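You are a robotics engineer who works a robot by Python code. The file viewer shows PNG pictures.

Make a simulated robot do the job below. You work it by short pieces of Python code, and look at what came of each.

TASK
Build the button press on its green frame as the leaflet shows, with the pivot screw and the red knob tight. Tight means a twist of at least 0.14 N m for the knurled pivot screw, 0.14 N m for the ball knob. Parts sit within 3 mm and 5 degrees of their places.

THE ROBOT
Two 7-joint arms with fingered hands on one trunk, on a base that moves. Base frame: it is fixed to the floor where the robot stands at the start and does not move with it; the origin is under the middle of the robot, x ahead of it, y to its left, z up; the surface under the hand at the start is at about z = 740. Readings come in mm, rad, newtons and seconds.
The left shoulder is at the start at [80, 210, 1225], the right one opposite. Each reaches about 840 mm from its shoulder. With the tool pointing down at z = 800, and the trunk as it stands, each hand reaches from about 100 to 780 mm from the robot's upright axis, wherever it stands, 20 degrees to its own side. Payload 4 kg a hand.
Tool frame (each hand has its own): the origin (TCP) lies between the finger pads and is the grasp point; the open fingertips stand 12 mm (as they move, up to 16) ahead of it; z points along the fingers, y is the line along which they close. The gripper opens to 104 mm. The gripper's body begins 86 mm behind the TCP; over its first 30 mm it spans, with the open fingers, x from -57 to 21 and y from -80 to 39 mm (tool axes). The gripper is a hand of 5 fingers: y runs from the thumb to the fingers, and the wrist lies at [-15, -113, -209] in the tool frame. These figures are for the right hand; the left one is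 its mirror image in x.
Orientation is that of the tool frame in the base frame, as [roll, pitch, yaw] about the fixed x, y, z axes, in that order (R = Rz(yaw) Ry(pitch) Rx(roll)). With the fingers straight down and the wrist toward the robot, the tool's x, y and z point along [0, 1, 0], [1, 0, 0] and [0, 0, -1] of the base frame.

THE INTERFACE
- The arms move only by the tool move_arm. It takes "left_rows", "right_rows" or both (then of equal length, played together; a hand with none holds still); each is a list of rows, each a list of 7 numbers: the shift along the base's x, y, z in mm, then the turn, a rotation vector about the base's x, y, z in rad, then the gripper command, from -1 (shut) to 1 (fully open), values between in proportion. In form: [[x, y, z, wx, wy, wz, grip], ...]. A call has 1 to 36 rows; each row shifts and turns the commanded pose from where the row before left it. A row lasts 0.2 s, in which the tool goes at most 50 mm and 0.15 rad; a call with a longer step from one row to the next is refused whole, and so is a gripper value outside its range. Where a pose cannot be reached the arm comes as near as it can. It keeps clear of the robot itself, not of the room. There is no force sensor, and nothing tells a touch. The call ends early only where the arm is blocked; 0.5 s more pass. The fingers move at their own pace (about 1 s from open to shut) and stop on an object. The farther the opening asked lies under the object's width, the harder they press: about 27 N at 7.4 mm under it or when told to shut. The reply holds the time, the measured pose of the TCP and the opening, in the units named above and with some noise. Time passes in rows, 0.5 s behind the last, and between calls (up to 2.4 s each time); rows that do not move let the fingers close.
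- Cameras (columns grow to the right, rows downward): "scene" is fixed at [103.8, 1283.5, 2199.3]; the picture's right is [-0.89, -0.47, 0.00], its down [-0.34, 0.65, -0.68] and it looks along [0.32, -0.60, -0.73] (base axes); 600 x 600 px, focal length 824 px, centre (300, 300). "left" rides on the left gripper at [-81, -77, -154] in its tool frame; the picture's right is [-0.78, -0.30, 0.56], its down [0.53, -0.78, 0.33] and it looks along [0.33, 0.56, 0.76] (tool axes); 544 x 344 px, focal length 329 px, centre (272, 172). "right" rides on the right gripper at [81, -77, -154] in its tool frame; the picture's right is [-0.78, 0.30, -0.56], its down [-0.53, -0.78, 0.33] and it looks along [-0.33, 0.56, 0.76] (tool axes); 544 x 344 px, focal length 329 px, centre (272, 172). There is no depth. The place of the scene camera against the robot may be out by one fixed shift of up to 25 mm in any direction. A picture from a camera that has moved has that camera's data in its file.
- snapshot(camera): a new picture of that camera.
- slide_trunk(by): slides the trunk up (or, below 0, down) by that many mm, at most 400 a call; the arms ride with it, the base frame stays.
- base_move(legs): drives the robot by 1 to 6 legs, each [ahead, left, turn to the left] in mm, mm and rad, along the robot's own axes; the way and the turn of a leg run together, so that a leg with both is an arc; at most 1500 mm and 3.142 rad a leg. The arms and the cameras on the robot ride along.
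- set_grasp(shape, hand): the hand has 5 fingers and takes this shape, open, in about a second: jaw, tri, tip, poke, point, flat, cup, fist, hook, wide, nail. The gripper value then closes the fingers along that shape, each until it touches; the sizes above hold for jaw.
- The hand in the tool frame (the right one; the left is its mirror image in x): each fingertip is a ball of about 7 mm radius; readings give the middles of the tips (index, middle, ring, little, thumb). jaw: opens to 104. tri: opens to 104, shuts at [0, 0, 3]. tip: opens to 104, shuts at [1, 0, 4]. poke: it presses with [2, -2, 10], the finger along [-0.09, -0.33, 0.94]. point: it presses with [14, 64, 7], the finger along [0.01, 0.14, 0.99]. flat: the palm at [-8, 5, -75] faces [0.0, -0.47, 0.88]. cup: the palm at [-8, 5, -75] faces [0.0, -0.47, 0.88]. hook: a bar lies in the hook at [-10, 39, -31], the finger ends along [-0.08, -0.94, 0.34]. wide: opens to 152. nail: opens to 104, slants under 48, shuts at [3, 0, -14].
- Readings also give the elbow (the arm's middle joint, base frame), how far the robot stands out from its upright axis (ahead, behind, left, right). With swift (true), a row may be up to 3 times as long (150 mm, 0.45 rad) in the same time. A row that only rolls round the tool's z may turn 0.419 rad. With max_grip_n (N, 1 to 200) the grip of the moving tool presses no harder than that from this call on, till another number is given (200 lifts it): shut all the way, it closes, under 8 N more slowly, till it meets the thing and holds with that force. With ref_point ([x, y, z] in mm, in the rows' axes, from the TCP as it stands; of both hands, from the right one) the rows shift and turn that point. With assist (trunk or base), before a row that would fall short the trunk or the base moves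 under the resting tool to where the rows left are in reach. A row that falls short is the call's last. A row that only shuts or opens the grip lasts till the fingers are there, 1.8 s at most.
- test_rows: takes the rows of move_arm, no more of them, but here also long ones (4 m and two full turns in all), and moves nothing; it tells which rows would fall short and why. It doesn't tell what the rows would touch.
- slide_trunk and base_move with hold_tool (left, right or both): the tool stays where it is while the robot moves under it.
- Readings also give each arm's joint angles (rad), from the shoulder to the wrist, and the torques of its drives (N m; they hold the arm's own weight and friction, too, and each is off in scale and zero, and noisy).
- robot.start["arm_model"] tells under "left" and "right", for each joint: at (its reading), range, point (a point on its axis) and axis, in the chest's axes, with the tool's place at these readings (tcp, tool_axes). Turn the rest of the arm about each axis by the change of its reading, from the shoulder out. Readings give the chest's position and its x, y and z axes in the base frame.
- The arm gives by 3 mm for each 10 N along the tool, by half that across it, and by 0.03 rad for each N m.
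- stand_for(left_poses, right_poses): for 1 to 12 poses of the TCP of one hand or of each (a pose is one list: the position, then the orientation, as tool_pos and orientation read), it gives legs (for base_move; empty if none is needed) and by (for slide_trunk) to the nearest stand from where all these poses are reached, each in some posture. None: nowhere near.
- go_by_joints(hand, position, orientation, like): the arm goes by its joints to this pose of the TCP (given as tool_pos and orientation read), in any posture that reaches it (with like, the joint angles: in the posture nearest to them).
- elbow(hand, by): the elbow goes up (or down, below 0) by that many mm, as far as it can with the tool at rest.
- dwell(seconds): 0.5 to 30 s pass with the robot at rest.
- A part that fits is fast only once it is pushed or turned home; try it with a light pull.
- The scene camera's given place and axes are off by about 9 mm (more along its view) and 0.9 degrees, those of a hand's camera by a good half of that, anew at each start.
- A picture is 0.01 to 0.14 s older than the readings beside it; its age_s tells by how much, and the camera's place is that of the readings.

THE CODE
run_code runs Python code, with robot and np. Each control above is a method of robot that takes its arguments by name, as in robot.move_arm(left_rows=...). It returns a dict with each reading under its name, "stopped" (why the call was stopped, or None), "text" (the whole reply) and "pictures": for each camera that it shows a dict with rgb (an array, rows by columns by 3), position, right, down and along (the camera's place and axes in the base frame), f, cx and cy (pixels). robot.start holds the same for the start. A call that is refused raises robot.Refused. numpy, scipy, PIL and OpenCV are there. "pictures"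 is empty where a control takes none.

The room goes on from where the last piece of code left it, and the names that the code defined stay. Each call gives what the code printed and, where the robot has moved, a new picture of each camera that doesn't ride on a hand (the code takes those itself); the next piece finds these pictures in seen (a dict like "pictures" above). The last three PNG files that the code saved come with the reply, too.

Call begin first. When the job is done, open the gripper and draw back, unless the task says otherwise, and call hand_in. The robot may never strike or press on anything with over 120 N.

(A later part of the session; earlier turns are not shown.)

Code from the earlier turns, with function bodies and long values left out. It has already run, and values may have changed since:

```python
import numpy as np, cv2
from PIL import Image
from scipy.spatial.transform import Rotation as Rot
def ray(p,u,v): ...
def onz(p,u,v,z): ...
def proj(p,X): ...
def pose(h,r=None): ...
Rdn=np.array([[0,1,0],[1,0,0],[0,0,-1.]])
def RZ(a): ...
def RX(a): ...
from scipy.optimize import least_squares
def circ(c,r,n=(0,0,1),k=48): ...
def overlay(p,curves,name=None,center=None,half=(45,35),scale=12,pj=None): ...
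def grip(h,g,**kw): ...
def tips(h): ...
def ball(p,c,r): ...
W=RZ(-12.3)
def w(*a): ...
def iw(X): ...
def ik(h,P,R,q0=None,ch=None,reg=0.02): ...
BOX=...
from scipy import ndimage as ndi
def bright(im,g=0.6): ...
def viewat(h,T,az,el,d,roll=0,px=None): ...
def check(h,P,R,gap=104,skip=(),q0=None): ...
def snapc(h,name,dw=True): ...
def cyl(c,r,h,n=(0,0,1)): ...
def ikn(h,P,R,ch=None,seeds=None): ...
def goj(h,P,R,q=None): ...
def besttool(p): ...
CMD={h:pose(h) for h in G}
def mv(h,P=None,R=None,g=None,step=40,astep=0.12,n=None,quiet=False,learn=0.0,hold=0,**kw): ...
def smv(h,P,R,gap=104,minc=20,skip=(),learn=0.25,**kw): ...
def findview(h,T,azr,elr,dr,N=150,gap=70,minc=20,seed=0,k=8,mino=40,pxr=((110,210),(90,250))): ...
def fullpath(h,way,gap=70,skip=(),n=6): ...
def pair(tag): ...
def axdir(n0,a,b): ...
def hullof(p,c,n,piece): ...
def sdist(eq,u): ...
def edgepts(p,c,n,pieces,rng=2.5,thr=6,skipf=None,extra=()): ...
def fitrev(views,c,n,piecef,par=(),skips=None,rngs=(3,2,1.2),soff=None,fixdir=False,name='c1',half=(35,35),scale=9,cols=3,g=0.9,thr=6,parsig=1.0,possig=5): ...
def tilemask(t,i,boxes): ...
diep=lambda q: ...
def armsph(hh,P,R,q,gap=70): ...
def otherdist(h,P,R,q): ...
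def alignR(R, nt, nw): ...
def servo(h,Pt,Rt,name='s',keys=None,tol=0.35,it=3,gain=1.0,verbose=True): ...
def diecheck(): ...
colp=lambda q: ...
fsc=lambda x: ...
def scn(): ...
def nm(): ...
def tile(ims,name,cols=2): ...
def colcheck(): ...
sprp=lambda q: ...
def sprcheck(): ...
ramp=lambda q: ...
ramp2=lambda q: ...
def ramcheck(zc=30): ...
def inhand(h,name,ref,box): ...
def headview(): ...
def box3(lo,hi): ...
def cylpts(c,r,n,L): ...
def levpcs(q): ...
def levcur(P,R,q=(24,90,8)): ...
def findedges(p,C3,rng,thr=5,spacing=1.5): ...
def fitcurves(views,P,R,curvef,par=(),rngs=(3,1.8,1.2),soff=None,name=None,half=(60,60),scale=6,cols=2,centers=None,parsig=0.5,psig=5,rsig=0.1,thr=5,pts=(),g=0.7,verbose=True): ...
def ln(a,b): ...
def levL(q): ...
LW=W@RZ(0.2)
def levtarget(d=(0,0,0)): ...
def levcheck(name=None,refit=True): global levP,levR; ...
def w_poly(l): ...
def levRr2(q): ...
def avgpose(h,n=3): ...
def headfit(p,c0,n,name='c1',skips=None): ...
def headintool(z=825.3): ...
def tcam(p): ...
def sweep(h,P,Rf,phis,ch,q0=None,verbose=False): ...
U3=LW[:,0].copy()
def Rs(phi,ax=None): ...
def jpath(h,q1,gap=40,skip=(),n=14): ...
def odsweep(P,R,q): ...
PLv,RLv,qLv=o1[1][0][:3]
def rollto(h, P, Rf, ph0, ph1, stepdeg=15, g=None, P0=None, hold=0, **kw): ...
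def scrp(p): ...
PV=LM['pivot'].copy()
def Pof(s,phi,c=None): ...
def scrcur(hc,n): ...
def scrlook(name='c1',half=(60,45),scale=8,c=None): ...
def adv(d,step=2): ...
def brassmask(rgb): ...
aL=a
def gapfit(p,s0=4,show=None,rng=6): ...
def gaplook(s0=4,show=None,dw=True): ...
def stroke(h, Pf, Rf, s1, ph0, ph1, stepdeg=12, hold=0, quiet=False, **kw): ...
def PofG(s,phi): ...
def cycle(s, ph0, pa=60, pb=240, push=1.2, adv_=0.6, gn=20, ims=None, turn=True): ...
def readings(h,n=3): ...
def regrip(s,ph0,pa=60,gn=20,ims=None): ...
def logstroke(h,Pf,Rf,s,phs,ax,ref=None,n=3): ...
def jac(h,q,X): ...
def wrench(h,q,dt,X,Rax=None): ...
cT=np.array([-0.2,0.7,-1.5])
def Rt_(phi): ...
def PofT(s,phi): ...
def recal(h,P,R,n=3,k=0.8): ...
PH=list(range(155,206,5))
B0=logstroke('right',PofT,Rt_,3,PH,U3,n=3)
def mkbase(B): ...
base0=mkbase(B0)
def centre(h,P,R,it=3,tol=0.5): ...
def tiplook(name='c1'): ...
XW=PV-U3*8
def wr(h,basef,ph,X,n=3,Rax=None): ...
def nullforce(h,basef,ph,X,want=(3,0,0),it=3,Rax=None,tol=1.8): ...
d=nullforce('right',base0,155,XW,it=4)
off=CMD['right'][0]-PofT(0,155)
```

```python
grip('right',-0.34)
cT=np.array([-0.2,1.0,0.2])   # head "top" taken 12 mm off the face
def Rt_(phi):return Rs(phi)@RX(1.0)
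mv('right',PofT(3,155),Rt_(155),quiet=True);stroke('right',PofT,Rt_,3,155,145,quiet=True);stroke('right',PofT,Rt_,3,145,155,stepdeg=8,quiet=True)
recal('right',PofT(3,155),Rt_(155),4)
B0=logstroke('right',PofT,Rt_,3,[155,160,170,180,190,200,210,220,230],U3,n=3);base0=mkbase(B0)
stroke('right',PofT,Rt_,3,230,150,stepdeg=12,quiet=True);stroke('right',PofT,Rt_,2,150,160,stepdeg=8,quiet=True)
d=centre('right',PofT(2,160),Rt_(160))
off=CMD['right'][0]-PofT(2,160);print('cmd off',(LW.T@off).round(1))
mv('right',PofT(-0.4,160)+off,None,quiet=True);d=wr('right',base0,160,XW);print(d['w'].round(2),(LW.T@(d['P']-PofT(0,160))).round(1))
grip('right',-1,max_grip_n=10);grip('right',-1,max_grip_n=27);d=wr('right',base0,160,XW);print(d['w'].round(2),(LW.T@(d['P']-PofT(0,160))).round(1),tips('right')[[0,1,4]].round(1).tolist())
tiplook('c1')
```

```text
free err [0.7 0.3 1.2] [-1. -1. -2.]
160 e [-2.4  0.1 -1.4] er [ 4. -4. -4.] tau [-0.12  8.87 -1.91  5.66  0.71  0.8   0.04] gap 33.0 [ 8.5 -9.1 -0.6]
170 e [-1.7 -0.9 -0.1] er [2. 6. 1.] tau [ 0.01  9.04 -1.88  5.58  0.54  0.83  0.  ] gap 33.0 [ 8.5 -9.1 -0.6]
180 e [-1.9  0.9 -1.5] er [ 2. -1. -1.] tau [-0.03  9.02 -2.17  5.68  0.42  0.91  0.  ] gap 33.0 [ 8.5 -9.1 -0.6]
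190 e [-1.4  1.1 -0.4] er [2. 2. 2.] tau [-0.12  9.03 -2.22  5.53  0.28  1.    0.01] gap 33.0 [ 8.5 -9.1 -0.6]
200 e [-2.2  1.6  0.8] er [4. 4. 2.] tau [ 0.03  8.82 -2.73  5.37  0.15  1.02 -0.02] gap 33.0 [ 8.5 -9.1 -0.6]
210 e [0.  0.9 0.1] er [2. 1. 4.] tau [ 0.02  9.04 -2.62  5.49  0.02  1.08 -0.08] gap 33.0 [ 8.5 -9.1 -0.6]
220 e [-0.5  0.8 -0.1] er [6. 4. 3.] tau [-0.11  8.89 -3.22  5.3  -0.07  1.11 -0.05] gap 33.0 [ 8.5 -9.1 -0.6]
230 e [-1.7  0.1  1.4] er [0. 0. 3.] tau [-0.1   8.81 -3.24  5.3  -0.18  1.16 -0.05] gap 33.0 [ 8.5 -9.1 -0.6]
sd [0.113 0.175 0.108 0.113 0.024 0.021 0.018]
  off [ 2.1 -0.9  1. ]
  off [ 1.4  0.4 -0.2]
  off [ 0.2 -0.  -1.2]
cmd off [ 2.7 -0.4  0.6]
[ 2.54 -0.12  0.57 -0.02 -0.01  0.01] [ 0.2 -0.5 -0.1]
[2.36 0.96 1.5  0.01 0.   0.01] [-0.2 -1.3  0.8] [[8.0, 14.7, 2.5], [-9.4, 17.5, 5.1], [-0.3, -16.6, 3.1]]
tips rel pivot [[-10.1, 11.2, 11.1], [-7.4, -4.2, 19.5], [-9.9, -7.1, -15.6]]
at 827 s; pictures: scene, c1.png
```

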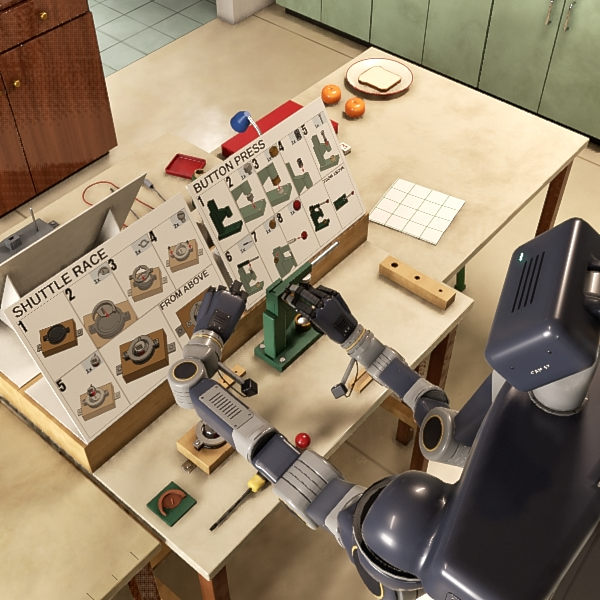

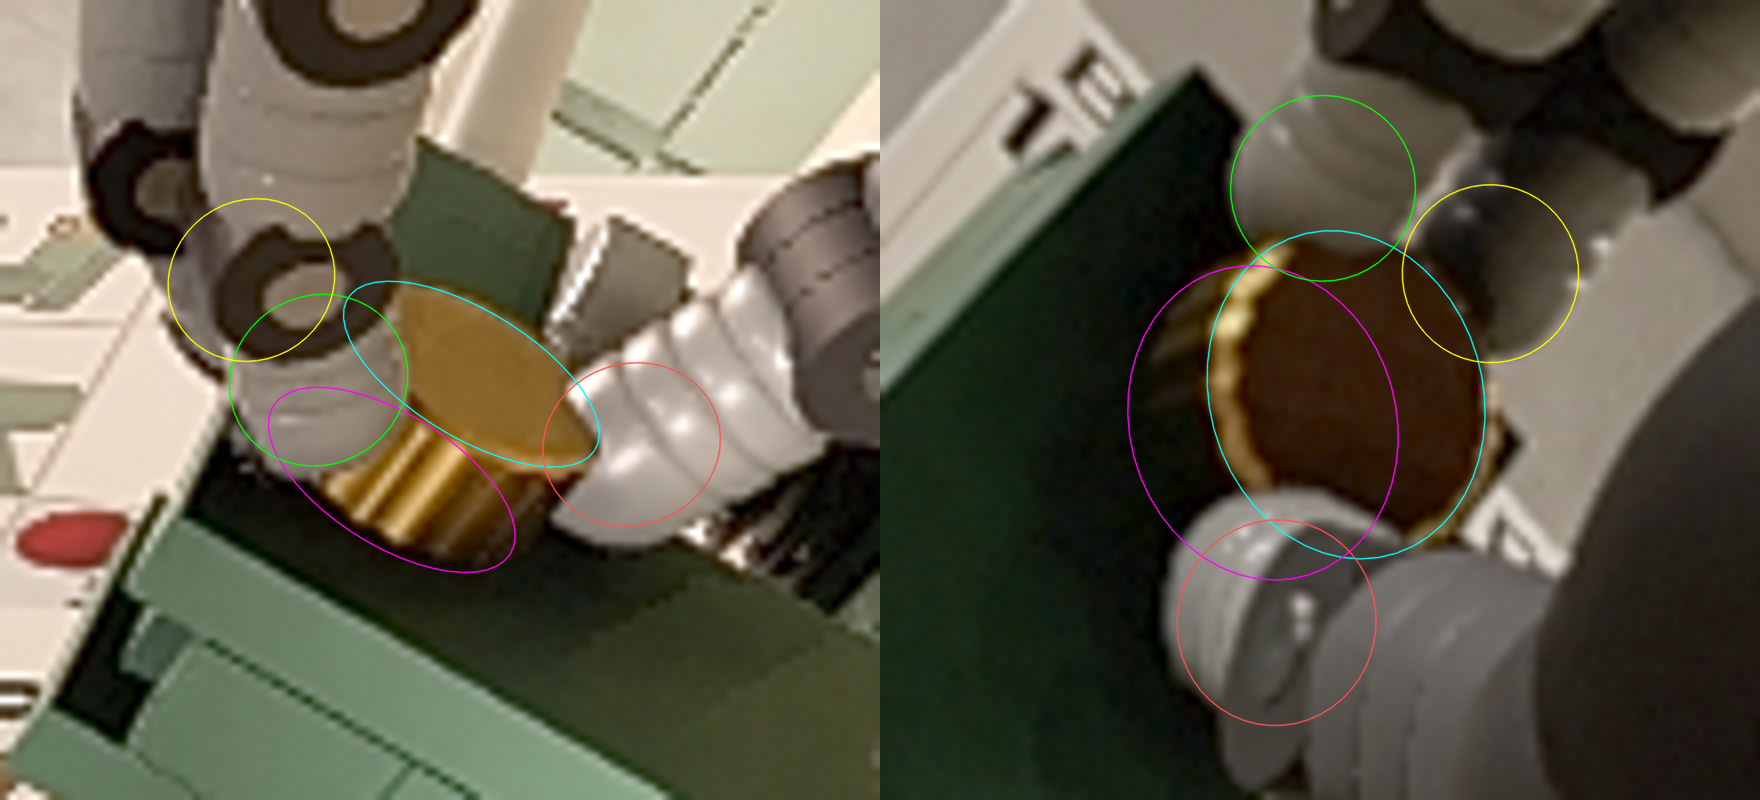

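```python
def rollabout(h,X,ax,deg,n=None,hold=0):
    P,R=CMD[h];Q=Rot.from_rotvec(ax*np.radians(deg)).as_matrix()
    return mv(h,X+Q@(P-X),Q@R,n=n or max(1,int(abs(deg)/3+0.99)),quiet=True,hold=hold)
def tighten(h,basef,ph,X,ax,phmax,goal=0.25,step=5,ims=None,Rax=None,cam='left',aref=None,cen=None,half=(28,28),scale=8):
    t0=tips(h)[[0,1,4]]
    while ph+step<=phmax+0.01:
        rollabout(h,X,ax,step);ph+=step;d=wr(h,basef,ph,X,3,Rax);t=tips(h)[[0,1,4]]
        print(ph,'F',d['w'][:3].round(1),'M %.3f'%d['w'][3],'tips',t.round(1).tolist())
        if ims is not None:
            p=snapc(cam,nm(),False);ims.append(overlay(dict(p,rgb=bright(p['rgb'],0.65)),[],center=cen if cen is not None else proj(aL,PV-U3*6),half=half,scale=scale))
        if d['w'][3]>goal or np.abs(t[2]-t0[2]).max()>5:break
    return ph,d
ims=[overlay(dict(aL,rgb=bright(snapc('left',nm(),False)['rgb'],0.65)),[],center=proj(aL,PV-U3*6),half=(28,28),scale=8)]
ph,d=tighten('right',base0,160,XW,U3,195,ims=ims)
tile(ims,'c1',4)
```

```text
165 F [3.1 2.6 1.4] M -0.022 tips [[9.6, 13.1, 2.6], [-7.8, 17.1, 4.9], [-0.4, -16.0, 3.0]]
170 F [ 4.5  3.2 -0.3] M -0.015 tips [[9.6, 13.1, 2.6], [-3.8, 18.2, 5.0], [-0.3, -16.8, 3.2]]
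175 F [4.9 2.2 2.1] M 0.221 tips [[9.6, 13.1, 2.6], [-6.0, 17.5, 5.1], [-1.7, -15.9, 3.0]]
180 F [4.2 3.5 1.4] M 0.329 tips [[9.6, 13.1, 2.6], [-6.0, 17.5, 5.1], [-0.1, -16.0, 3.3]]
at 836 s; pictures: scene, c1.png
```

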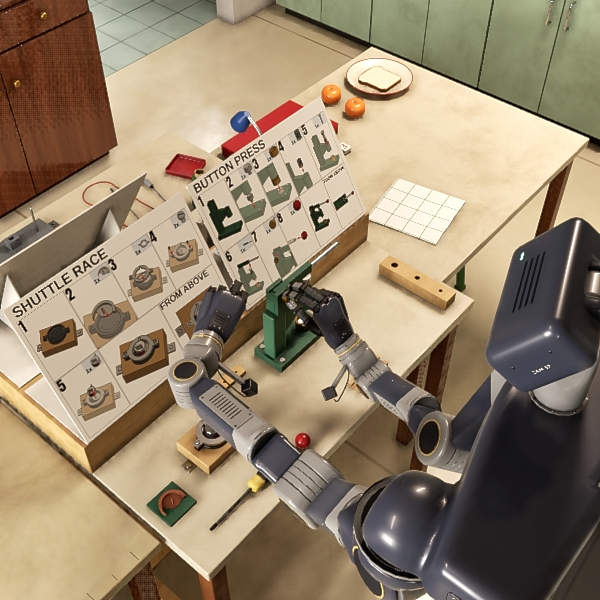

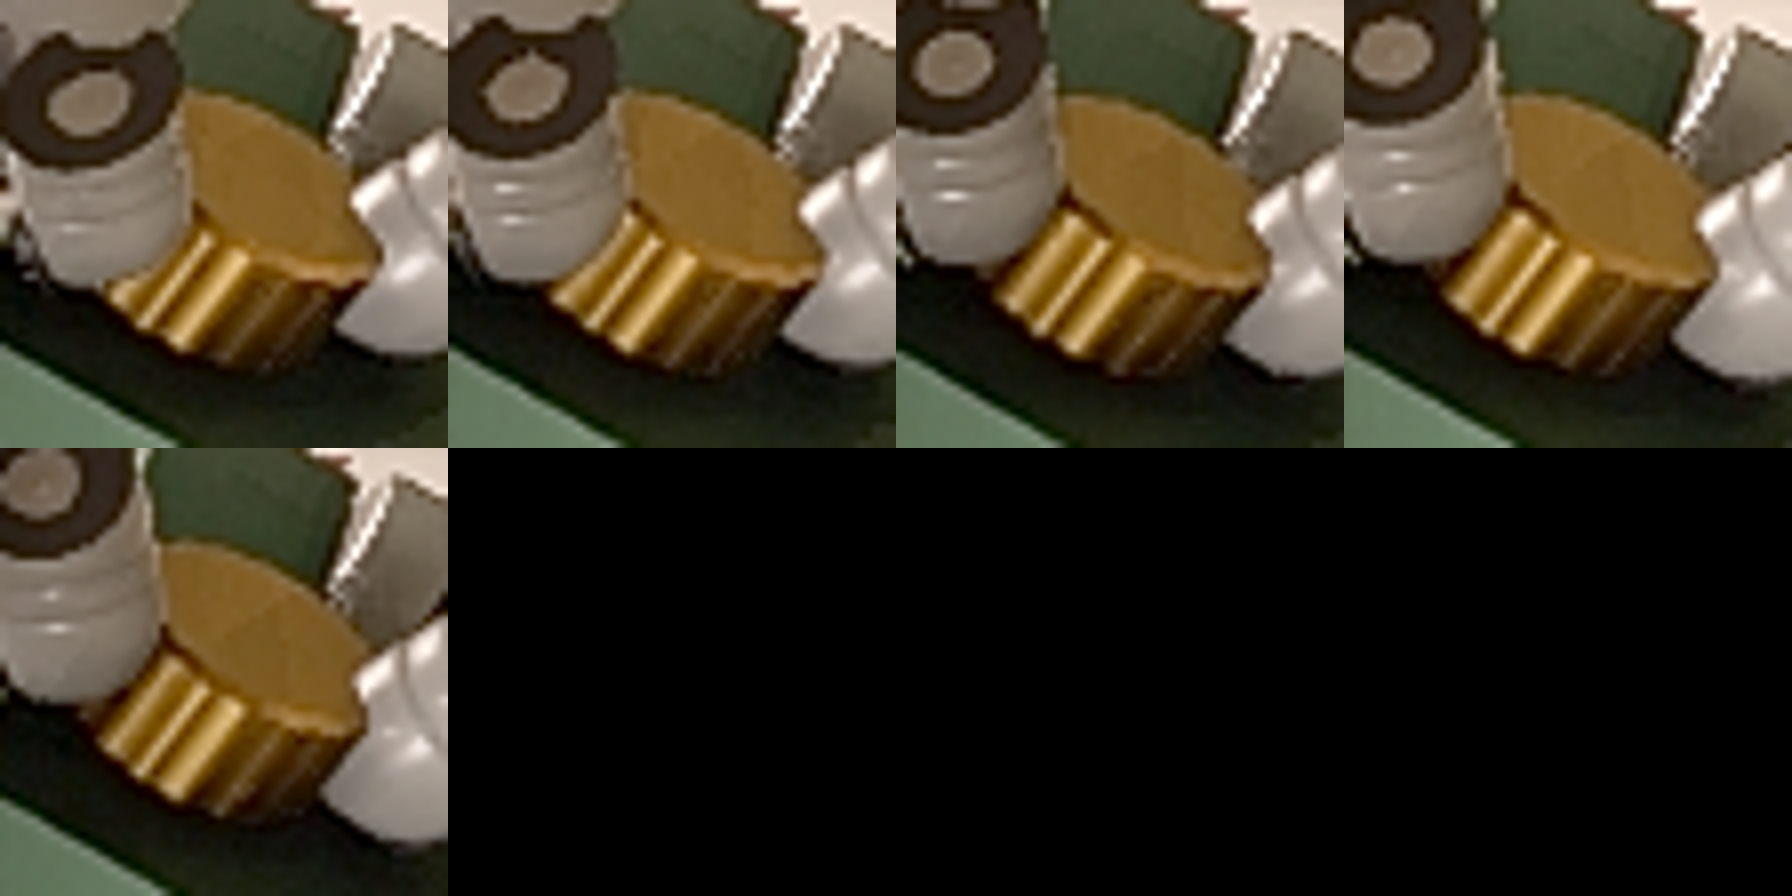

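```python
d1=wr('right',base0,180,XW,5);print('held',d1['w'].round(3),'roll err',(LW.T@Rot.from_matrix(d1['R']@CMD['right'][1].T).as_rotvec()*1000).round(1))
pb=snapc('left',nm(),False)
grip('right',-0.3);mv('right',CMD['right'][0]-U3*3,None,quiet=True)
d2=wr('right',base0,180,XW,5);print('open',d2['w'].round(3),'roll err',(LW.T@Rot.from_matrix(d2['R']@CMD['right'][1].T).as_rotvec()*1000).round(1))
mv('right',CMD['right'][0]-U3*70,None,step=15)
pa=snapc('left',nm())
ims=[overlay(dict(p,rgb=bright(p['rgb'],0.65)),[],center=proj(aL,PV-U3*6),half=(28,28),scale=12) for p in (pb,pa)];tile(ims,'c1')
for az,el,d_,ro in [(90,5,240,0.9),(90,10,250,0.8),(88,15,260,0.8),(90,20,250,0.8),(90,30,250,0.6)]:
    P,R=viewat('left',PV-U3*6,az,el,d_,ro,(420,110));print(az,el,end=' ');check('left',P,R,20)
```

```text
held [ 4.339  3.383  1.397  0.328 -0.008 -0.017] roll err [-6.2 -4.1  1.6]
open [ 0.475  0.023  0.185  0.024 -0.002 -0.003] roll err [ 4.  -0.   3.4]
right [514.6 420.9 969.8] err [-2.2 -2.7 -2.1] [ 4. -1.  4.] gap 36.3 q [-1.05  0.33  1.68  1.08 -0.77  1.21  0.44]
90 5 [697. 499. 995.] ik 24.9 0.427 [-0.29  1.19  0.77  0.06  0.99 -0.87 -2.32] mg 0.03 (47.0, 'leaf') path (47.0, 'leaf') other 152
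90 10 [698. 508. 992.] ik 23.5 0.407 [-0.27  1.21  0.69  0.06  0.97 -0.86 -2.18] mg 0.03 (48.2, 'leaf') path (48.2, 'leaf') other 159
88 15 [ 695.  519. 1002.] ik 18.4 0.331 [-0.25  1.24  0.55  0.06  1.   -0.89 -2.11] mg 0.03 (58.6, 'leaf') path (58.6, 'leaf') other 160
90 20 [ 698.  503. 1007.] ik 21.0 0.363 [-0.28  1.27  0.53  0.06  0.92 -0.84 -2.06] mg 0.03 (57.8, 'leaf') path (57.3, 'cheek') other 157
90 30 [ 697.  507. 1002.] ik 20.3 0.353 [-0.29  1.3   0.39  0.06  0.85 -0.79 -1.75] mg 0.03 (52.3, 'leaf') path (52.3, 'leaf') other 162
at 845 s; pictures: scene, c1.png
```

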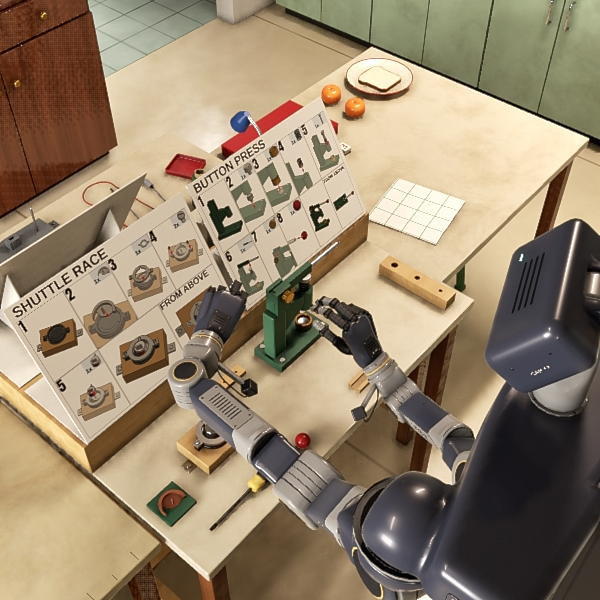

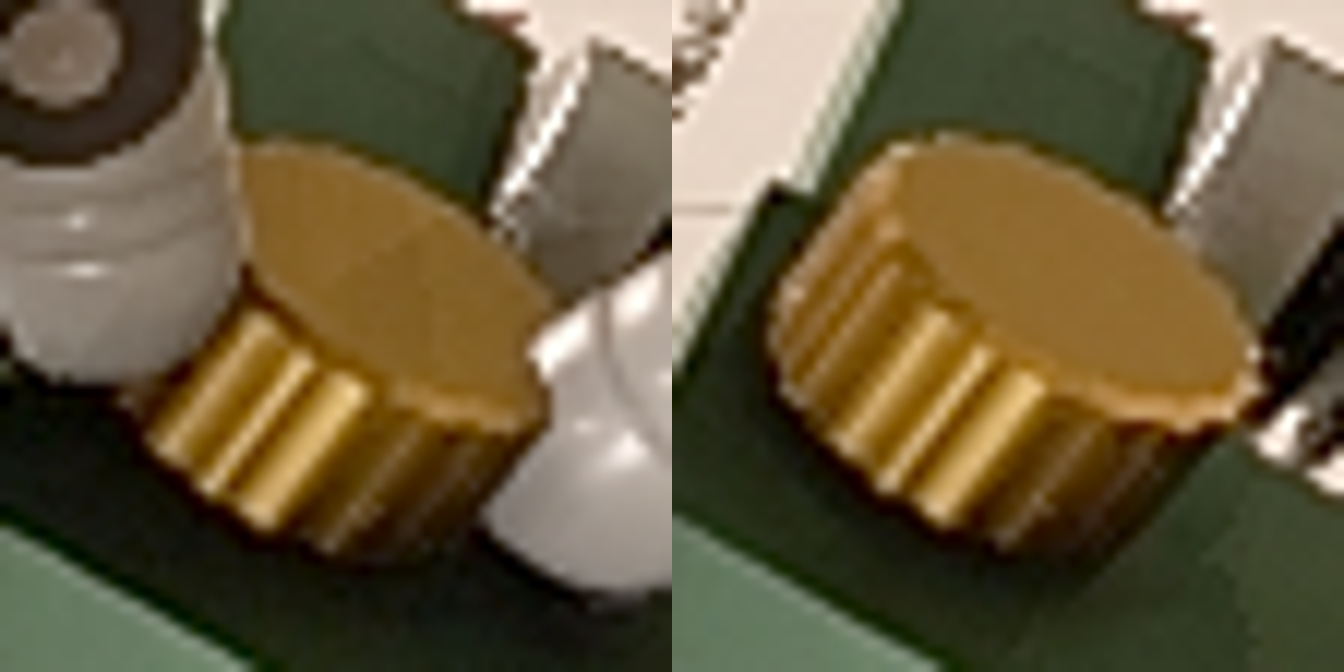

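```python
BOX['screw']=([586,411,959],[599,437,986])
CMD['right']=pose('right');CMD['left']=pose('left')
way=[(w(460,424,1010),Rs(180)),(w(420,380,1000),W@Rdn)]
c,od=fullpath('right',way,gap=36,n=12)
if c>25 and od>40:
    smv('right',*way[0],gap=36);smv('right',*way[1],gap=36,astep=0.1)
way=[(w(560,700,1040),RLv),(w(480,720,1000),W@Rdn)]
c,od=fullpath('left',way,gap=20,n=10)
if c>25 and od>40:
    smv('left',*way[0],gap=20);smv('left',*way[1],gap=20)
s=scn();print(iw(onz(s,302.5,440.5,794)))
a=snapc('left',nm());b=snapc('right',nm(),False)
tile([bright(a['rgb'],0.8),bright(b['rgb'],0.8)],'c1',2)
```

```text
fullpath (52.8, 'table') other 122 margin 0.03 [-1.84 -0.3   2.1   2.08 -2.65  1.36  2.97]
right [ 460.8  427.4 1012. ] err [0.8 3.4 2. ] [ 3.  8. -8.] gap 36.3 q [-1.54  0.44  2.22  1.41 -0.87  1.18  0.57]
right hand would fall short: row 4 (row 4: joint 1, 5, 7 at its end (1 is at the shoulder); short by 11.0 mm and 0.332 rad; another posture of the arm reaches the last pose; with assist the robot looks for a place from which the rows are in reach)
fullpath (79.9, 'cheek') other 111 margin 0.42 [-0.63  0.58  0.38  1.7  -0.34 -1.59  0.11]
left [ 560.1  699.1 1040.3] err [ 0.1 -0.9  0.3] [-3.  2.  1.] gap 18.9 q [-0.14  0.57  0.42  1.24  1.28 -1.36 -1.79]
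left [ 481.   718.4 1003.5] err [ 1.  -1.6  3.5] [ 4. -1.  6.] gap 18.9 q [-0.62  0.58  0.35  1.71 -0.35 -1.61  0.13]
[422.874 576.216 794.   ]
at 851 s; pictures: scene, c1.png
```

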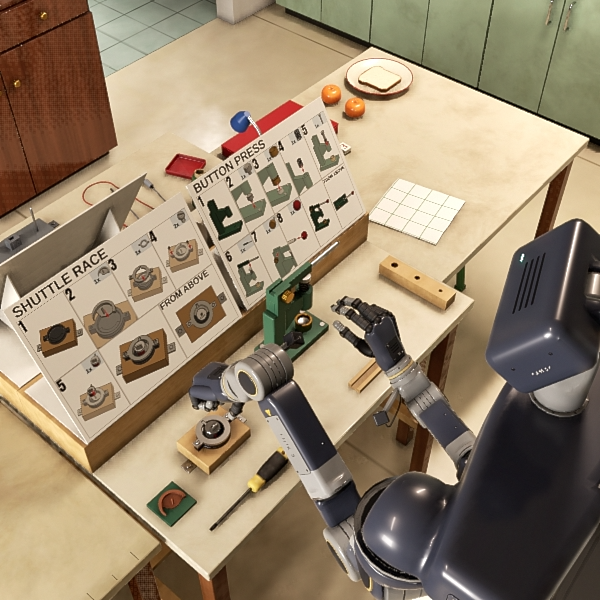

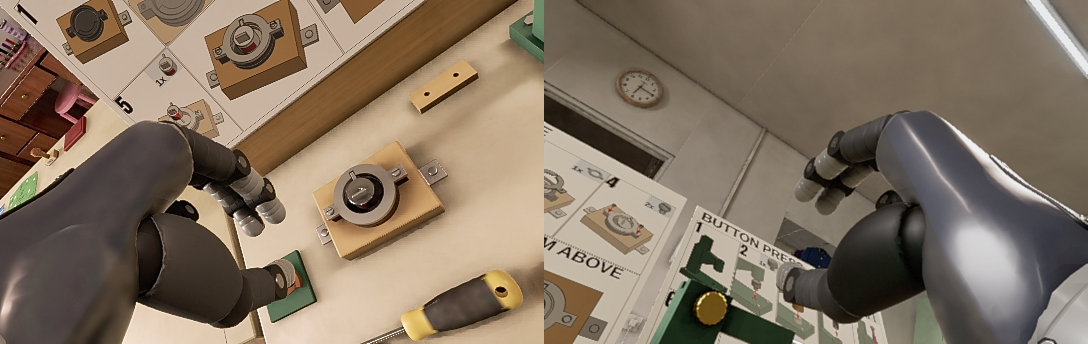

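```python
Pn,Rn=w(440,400,1040),Rs(180)
q1,e1,e2=ik('right',Pn,Rn,[-0.3,-0.19,0.3,1.45,0.12,0.99,0]);print(q1.round(2),e1)
c,od=jpath('right',q1,gap=36)
Pn2,Rn2=w(400,400,1030),W@Rdn
q2,e1,e2=ikn('right',Pn2,Rn2);print(q2.round(2),e1)
c,od=jpath('right',q2,gap=36)
```

```text
[-0.32 -0.25  0.41  1.54 -0.01  0.91  0.13] 6.064210805803982e-05
   [ 458.  426. 1014.] [ 1. -0. -0.]
   [ 480.  390. 1093.] [ 0.98 -0.04  0.18]
   [ 480.  377. 1127.] [ 0.97 -0.03  0.25]
   [ 471.  379. 1113.] [ 0.98 -0.01  0.2 ]
   [ 450.  392. 1062.] [1.   0.   0.06]
   [ 440.  400. 1040.] [ 1.  0. -0.]
jpath (109.8, 'left') other 114
[ 0.17  0.41  0.02  2.09  0.11 -1.86 -0.13] 5.9034447451205615e-05
   [ 458.  426. 1014.] [ 1. -0. -0.]
   [ 528.  312. 1062.] [ 0.92 -0.33 -0.23]
   [ 550.  269. 1082.] [ 0.79 -0.31 -0.53]
   [ 535.  308. 1077.] [ 0.59 -0.1  -0.8 ]
   [ 449.  382. 1044.] [ 0.18  0.02 -0.98]
   [ 400.  400. 1030.] [ 0. -0. -1.]
jpath (86.8, 'lever') other 105
at 851 s; pictures: none, as the robot has not moved
```

```python
smv('right',w(440,400,1070),Rs(180),gap=36)
Pn=w(430,390,1080)
q1,e1,e2=ik('right',Pn,Rn,[-0.3,-0.19,0.3,1.45,0.12,0.99,0]);print(q1.round(2),e1)
c,od=jpath('right',q1,gap=36)
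if c>60 and od>60:
    goj('right',Pn,Rn,q1);CMD['right']=pose('right')
    way=[(w(420,380,1020),W@Rdn)]
    c,od=fullpath('right',way,gap=36,n=12)
    if c>25 and od>40:smv('right',*way[0],gap=36,astep=0.1)
B0_=w(423,576,794)
BOX['left']=([380,610,776],[660,900,830]);BOX['ball']=([405,558,776],[441,594,812]);BOX['wood']=([580,540,776],[625,630,795])
o1=findview('left',B0_,(-60,30),(3,16),(150,200),N=200,gap=20,minc=22)
```

```text
right [ 438.2  402.9 1071.1] err [-1.8  2.9  1.1] [ 3.  0. -6.] gap 36.3 q [-1.57  0.49  2.33  1.66 -0.99  1.12  0.79]
[-0.34 -0.3   0.46  1.7  -0.01  0.8   0.17] 9.414496730900961e-05
   [ 437.  402. 1072.] [ 1. -0.  0.]
   [ 454.  371. 1164.] [ 0.97 -0.04  0.24]
   [ 454.  366. 1201.] [ 0.95 -0.02  0.32]
   [ 451.  372. 1179.] [0.96 0.   0.26]
   [ 438.  383. 1110.] [1.   0.   0.08]
   [ 430.  390. 1080.] [ 1.  0. -0.]
jpath (151.0, 'screw') other 103
right pos [503.6, 289.0, 1079.9] ori [1.57, 0.0, 1.36] gap 36.3 q [-0.33, -0.307, 0.454, 1.702, -0.007, 0.805, 0.176] t 855.8
fullpath (133.6, 'screw') other 138 margin 0.03 [-1.84 -1.12  1.66  2.02  0.81 -1.26  0.65]
right [ 417.4  380.7 1021.4] err [-2.6  0.7  1.4] [-0.  4.  2.] gap 36.3 q [-0.48  0.61  0.9   2.02 -0.19 -1.8  -0.57]
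at 860 s; pictures: scene
```

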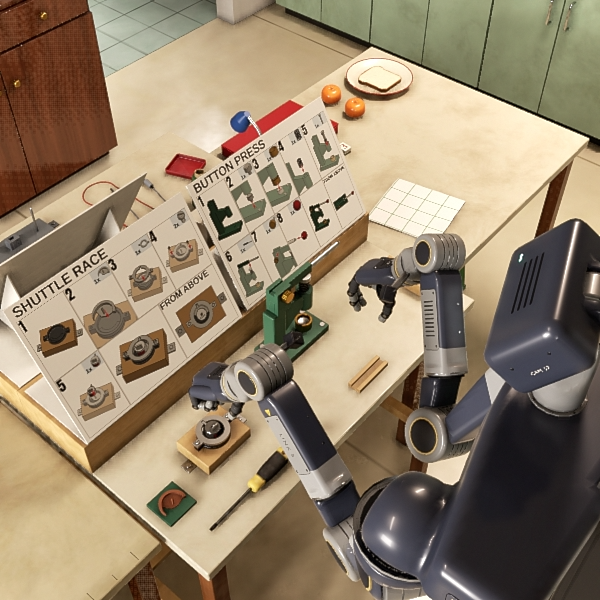

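```python
smv('left',w(450,880,1020),W@Rdn,gap=20)
o1=findview('right',B0_,(-110,30),(2,14),(150,200),N=300,gap=36,minc=22,k=12)
```

```text
left [ 450.5  880.9 1019.5] err [ 0.5  0.9 -0.5] [-5. -1. -0.] gap 18.9 q [-0.3   0.54  0.53  1.92 -0.11 -1.75 -0.31]
0 [-26.1   2.3 167.   -1.3] [459. 547. 842.] [ 0.13 -0.06 -0.    1.19 -1.11  0.93  0.2 ] (30.2, 'ball') 277 [158. 187.]
1 [-30.1   3.1 169.6  -1.1] [468. 527. 826.] [ 0.17 -0.    0.02  1.09 -1.12  0.98  0.38] (22.3, 'table') 278 [158. 159.]
2 [ 22.1   4.4 175.6  -1.2] [423. 546. 862.] [-0.11 -0.18 -0.46  1.26  0.81  0.9  -1.51] (30.7, 'ball') 167 [126. 231.]
3 [-27.1   4.5 180.5  -1.3] [455. 498. 845.] [ 0.13 -0.15  0.03  1.27 -0.97  0.81  0.15] (42.5, 'table') 282 [121. 116.]
4 [-42.7   4.4 163.5  -1.2] [480. 547. 825.] [ 0.17  0.16  0.06  0.98  1.77 -1.17 -2.67] (24.1, 'table') 272 [168. 158.]
5 [ 17.1   2.1 199.1  -0.9] [391. 527. 840.] [-0.03 -0.24 -0.45  1.15  0.62  1.07 -0.99] (28.0, 'table') 198 [133. 207.]
6 [ 22.1   3.5 193.2  -1.1] [389. 520. 834.] [-0.23 -0.2  -0.45  1.25 -2.05 -1.1   1.6 ] (30.7, 'table') 158 [148. 159.]
7 [-33.4   6.4 180.3  -1.3] [457. 533. 853.] [ 0.18 -0.03  0.04  1.19 -1.23  1.07  0.35] (44.6, 'ball') 279 [126. 176.]
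8 [ 10.4  10.6 157.4  -1. ] [434. 496. 828.] [ 0.   -0.23 -0.33  1.31  0.75  0.66 -1.16] (24.7, 'table') 211 [127. 156.]
9 [ -2.6   5.9 192.8  -1.3] [418. 510. 828.] [ 0.05 -0.33 -0.21  1.44  0.01  0.38 -0.79] (28.6, 'ball') 235 [173. 138.]
10 [  9.2  12.7 153.8  -1.3] [448. 508. 838.] [-0.01 -0.21 -0.33  1.41  0.93  0.47 -1.61] (39.2, 'table') 198 [139. 154.]
11 [ -9.7   9.8 180.6  -1.1] [441. 520. 842.] [ 0.05 -0.24 -0.07  1.36 -0.61  0.56 -0.02] (38.9, 'ball') 250 [135. 182.]
at 862 s; pictures: scene
```

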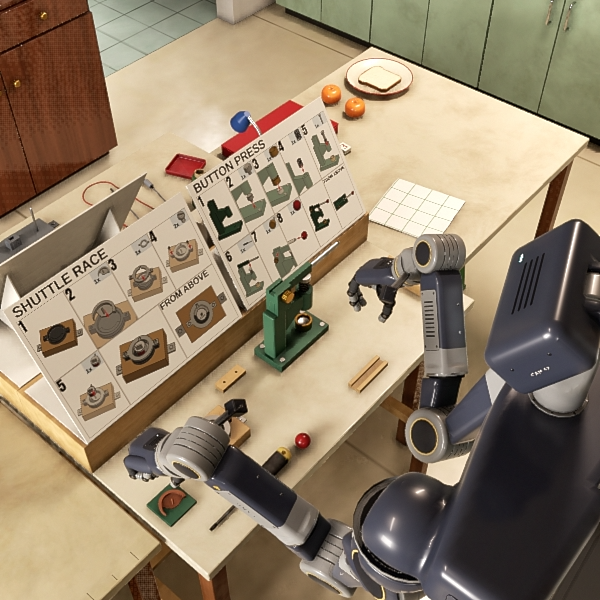

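```python
vs=[]
smv('right',B0_+[0,0,130],W@RZ(10)@Rdn,gap=36)
for yaw in (-35,15,65):
    R=W@RZ(yaw)@Rdn
    if smv('right',B0_+[0,0,65],R,gap=36):
        vs.append(snapc('right',nm()))
ims=[overlay(dict(p,rgb=bright(p['rgb'],0.8)),[ball(p,B0_,15)],half=(45,45),scale=7) for p in vs]
tile(ims,'c1',3);Image.fromarray(bright(vs[1]['rgb'],0.8)).resize((1088,688)).save('c2.png')
```

```text
right [419.5 576.9 924.3] err [-3.5  0.9  0.3] [-6.  1.  0.] gap 36.3 q [-1.05  0.3   0.8   1.84 -0.24 -1.4  -0.02]
right [422.2 576.9 860. ] err [-0.8  0.9  1. ] [ 6.  0. -0.] gap 36.3 q [-1.22  0.38  0.84  1.54 -0.81 -1.4   0.96]
right [424.4 577.3 860.1] err [1.4 1.3 1.1] [ 2. -5. -5.] gap 36.3 q [-1.04  0.18  0.81  1.7  -0.09 -1.17 -0.06]
right [420.8 577.7 859.5] err [-2.2  1.7  0.5] [-0. -1.  1.] gap 36.3 q [-0.67  0.39  0.78  1.5   0.33 -1.56 -1.21]
at 871 s; pictures: scene, c1.png, c2.png
```

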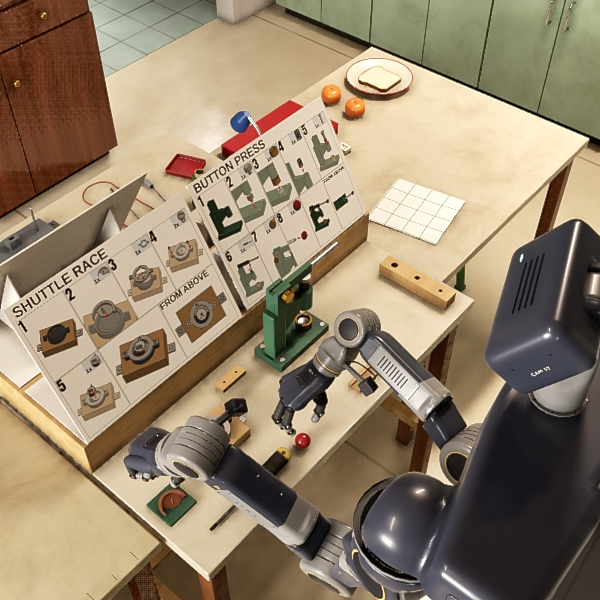

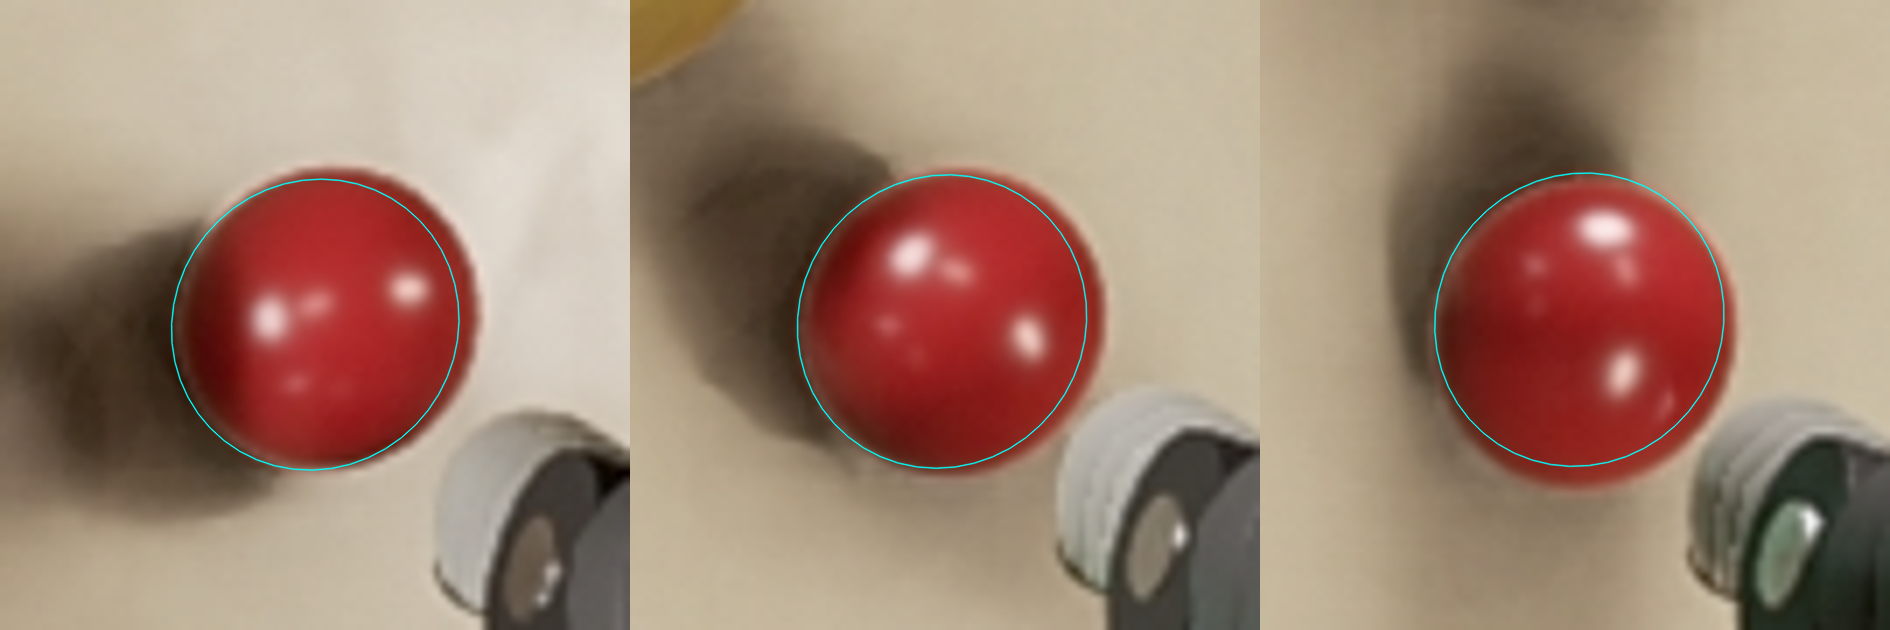

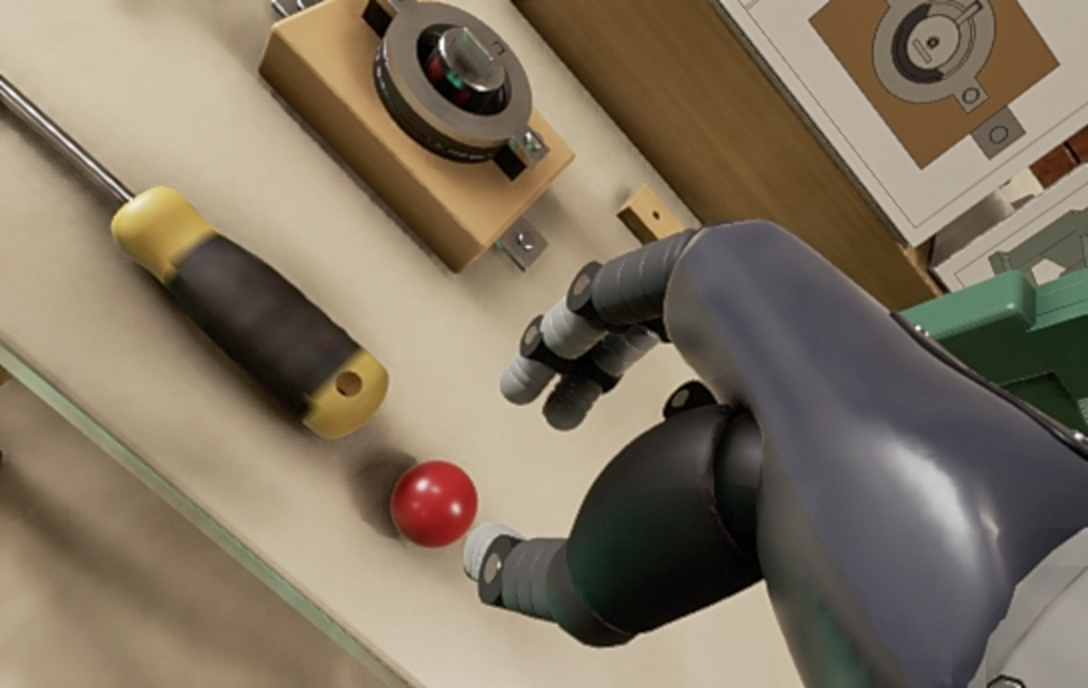

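```python
def redmask(rgb):
    f=rgb.astype(float)+1;return ((f[...,0]-f[...,1])/(f[...,0]+f[...,1]))
def balledges(p,c,r,rng=4,k=60,skip=None):
    m=ndi.gaussian_filter(redmask(p['rgb']),0.5);C=ball(p,c,r)[:-1];u=proj(p,circ(c,r,c-p['position'],k)[:-1]);cen=u.mean(0);out=[]
    for x in u:
        if skip and skip(x):continue
        n=(x-cen)/np.linalg.norm(x-cen);tt=np.arange(-rng,rng+0.01,0.2);q=x+tt[:,None]*n-0.5
        v=ndi.map_coordinates(m,[q[:,1],q[:,0]],order=1);hi,lo=np.median(v[:6]),np.median(v[-6:])
        if hi-lo<0.15:continue
        mid=lo+0.4*(hi-lo);i=np.nonzero(v>mid)[0].max()
        if i>=len(v)-1:continue
        out.append(x+n*(tt[i]+0.2*(v[i]-mid)/(v[i]-v[i+1])))
    return np.array(out)
def ballfit(views,c,r,fixr=False,name='c1',half=(40,40),scale=7,cols=3,soff=0.4,skips=None,csig=10,extra=None):
    c=np.array(c,float);c0=c.copy();nv=len(views);off=np.zeros((nv,2))
    for rg in (5,3):
        E=[balledges(p,c,r,rg,skip=skips[i] if skips else None) for i,p in enumerate(views)]
        def f(x):
            res=[];oo=x[4:].reshape(nv,2)
            for i,p in enumerate(views):
                if not len(E[i]):continue
                D=np.array([ray(p,*(u-oo[i]))[1] for u in E[i]]);v=x[:3]-p['position'];dist=np.linalg.norm(np.cross(D,v),axis=1);res.append((dist-x[3])/0.25)
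            res=np.concatenate(res);res=np.sign(res)*np.sqrt(np.log1p(res**2))*0.7
            return np.r_[res,x[4:]/soff,(x[3]-r)/(0.01 if fixr else 2),(x[:3]-c0)/csig]
        x=least_squares(f,np.r_[c,r,off.ravel()]).x;c,r,off=x[:3],x[3],x[4:].reshape(nv,2)
    if name:
        ims=[]
        for i,p in enumerate(views):
            cen=proj(p,c);im=overlay(dict(p,rgb=bright(p['rgb'],0.75)),[ball(p,c,r)]+(extra or []),center=cen,half=half,scale=scale).copy();o=np.array([int(cen[0]-half[0]),int(cen[1]-half[1])])
            for u in E[i]:cv2.circle(im,tuple(map(int,(u-o)*scale)),2,(0,255,0),-1)
            ims.append(im)
        tile(ims,name,cols)
    return c,r,off
Bc,Br,off=ballfit(vs,B0_,15.5,name=None);print(iw(Bc),Br,off.round(1).ravel())
smv('right',B0_+[0,0,110],W@RZ(15)@Rdn,gap=36)
P,R,q=o1[3][:3]
way=[(P+w(-10,0,70),R),(P,R)]
c,od=fullpath('right',way,gap=36,n=10)
if c>25 and od>40:
    if smv('right',*way[0],gap=36,astep=0.1) and smv('right',*way[1],gap=36,step=20):
        vs.append(snapc('right',nm()));p=vs[-1]
        tile([overlay(dict(p,rgb=bright(p['rgb'],0.7)),cv,center=proj(p,Bc),half=(45,45),scale=10) for cv in ([ball(p,Bc,Br)],[])],'c1')
```

```text
[423.389 574.575 794.691] 15.333993000511855 [ 0.1  0.2 -0.1 -0.4  0.   0.1]
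right [422.9 575.3 904.2] err [-0.1 -0.7  0.2] [ 2.  1. -1.] gap 36.3 q [-1.02  0.26  0.82  1.8  -0.13 -1.33 -0.12]
fullpath (42.5, 'table') other 151 margin 0.67 [-1.19 -0.33  0.89  1.27 -0.22  0.63 -0.25]
right [445.7 496.8 914.5] err [ 0.7 -0.9 -0.7] [ 0. -3. -2.] gap 36.3 q [-1.08 -0.44  0.78  1.58 -0.22  0.44 -0.18]
right [455.4 497.6 847.3] err [ 0.5 -0.1  2.1] [-0. -4. -2.] gap 36.3 q [-1.13 -0.31  0.86  1.28 -0.27  0.64 -0.22]
at 878 s; pictures: scene, c1.png
```

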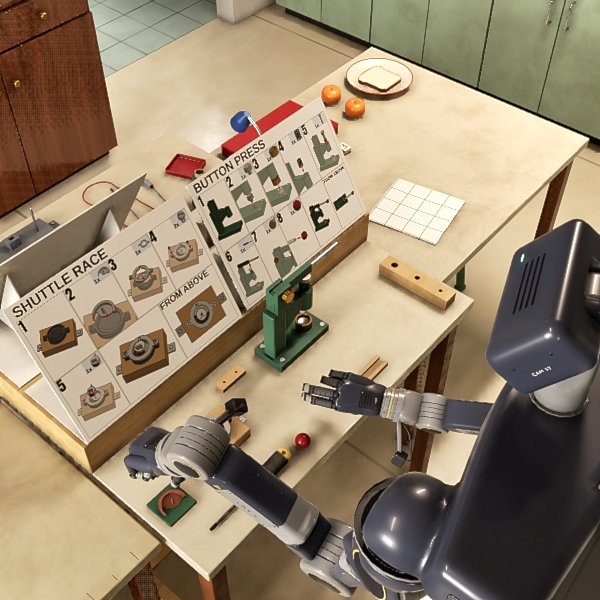

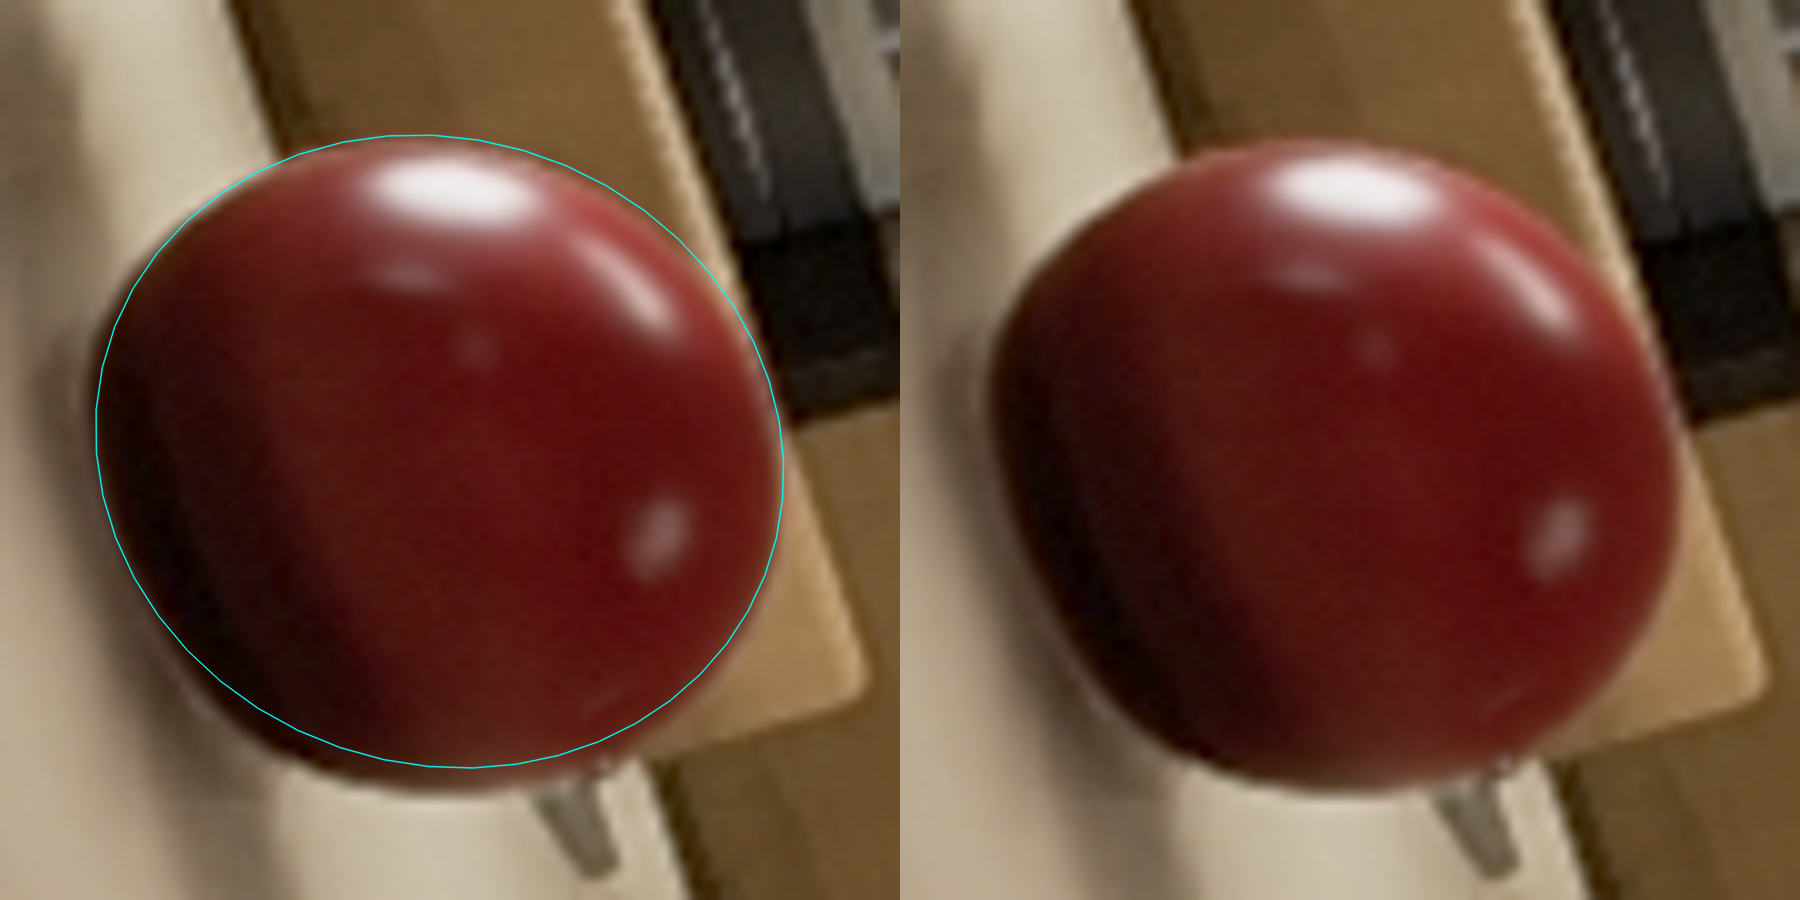

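```python
p=vs[-1];cl=proj(p,Bc-[0,0,15])
Bc,Br,off=ballfit(vs,Bc,15.5,name='c2',half=(40,40),scale=6,cols=4,skips=[None]*3+[lambda u:np.linalg.norm(u-cl)<24],soff=0.8);print(iw(Bc),Br,off.round(1).ravel())
P,R=CMD['right'];smv('right',P+w(-10,0,70),R,gap=36)
R0=W@RZ(10)@Rdn
way=[(Bc+[0,0,110],R0)]
c,od=fullpath('right',way,gap=46,n=10)
if c>25 and od>40 and smv('right',*way[0],gap=46,astep=0.1):
    grip('right',-0.1)
    cB=np.array([0,1.2,3.6]);Pg=Bc-R0@cB
    smv('right',Pg+[0,0,35],R0,gap=46,minc=5,step=20)
    def ballintool(z,name='c1'):
        p=snapc('right',nm());c,r,o=ballfit([p],Bc,Br,fixr=True,name=name,soff=0.01,scale=9,cols=1,csig=2);Pt,Rt=besttool(p);o=p['position'];c=o+(c-o)*(z-o[2])/(c[2]-o[2]);print('in tool',(Rt.T@(c-Pt)).round(2),iw(c).round(1));return Rt.T@(c-Pt)
    e=ballintool(Bc[2])
```

```text
[423.626 574.11  794.07 ] 15.35323016986115 [-0.   0.4 -0.3 -0.7  0.1 -0.4  0.1  0.3]
right [445.8 498.5 918. ] err [0.8 0.8 2.3] [-0.  2. -2.] gap 36.3 q [-1.07 -0.44  0.77  1.6  -0.24  0.42 -0.16]
fullpath (67.3, 'left') other 144 margin 0.66 [-0.91  0.24  0.64  1.79 -0.18 -1.34  0.04]
right [423.2 574.1 901.3] err [-0.4  0.  -2.8] [3. 1. 1.] gap 36.3 q [-0.9   0.23  0.65  1.8  -0.17 -1.33  0.04]
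right [423.3 571.6 834.8] err [ 0.8 -2.3  2.1] [3. 1. 2.] gap 46.3 q [-0.91  0.13  0.63  1.65 -0.14 -1.1   0.1 ]
in tool [ 2.2   1.12 40.79] [424.2 574.6 794.1]
at 885 s; pictures: scene, c2.png, c1.png
```

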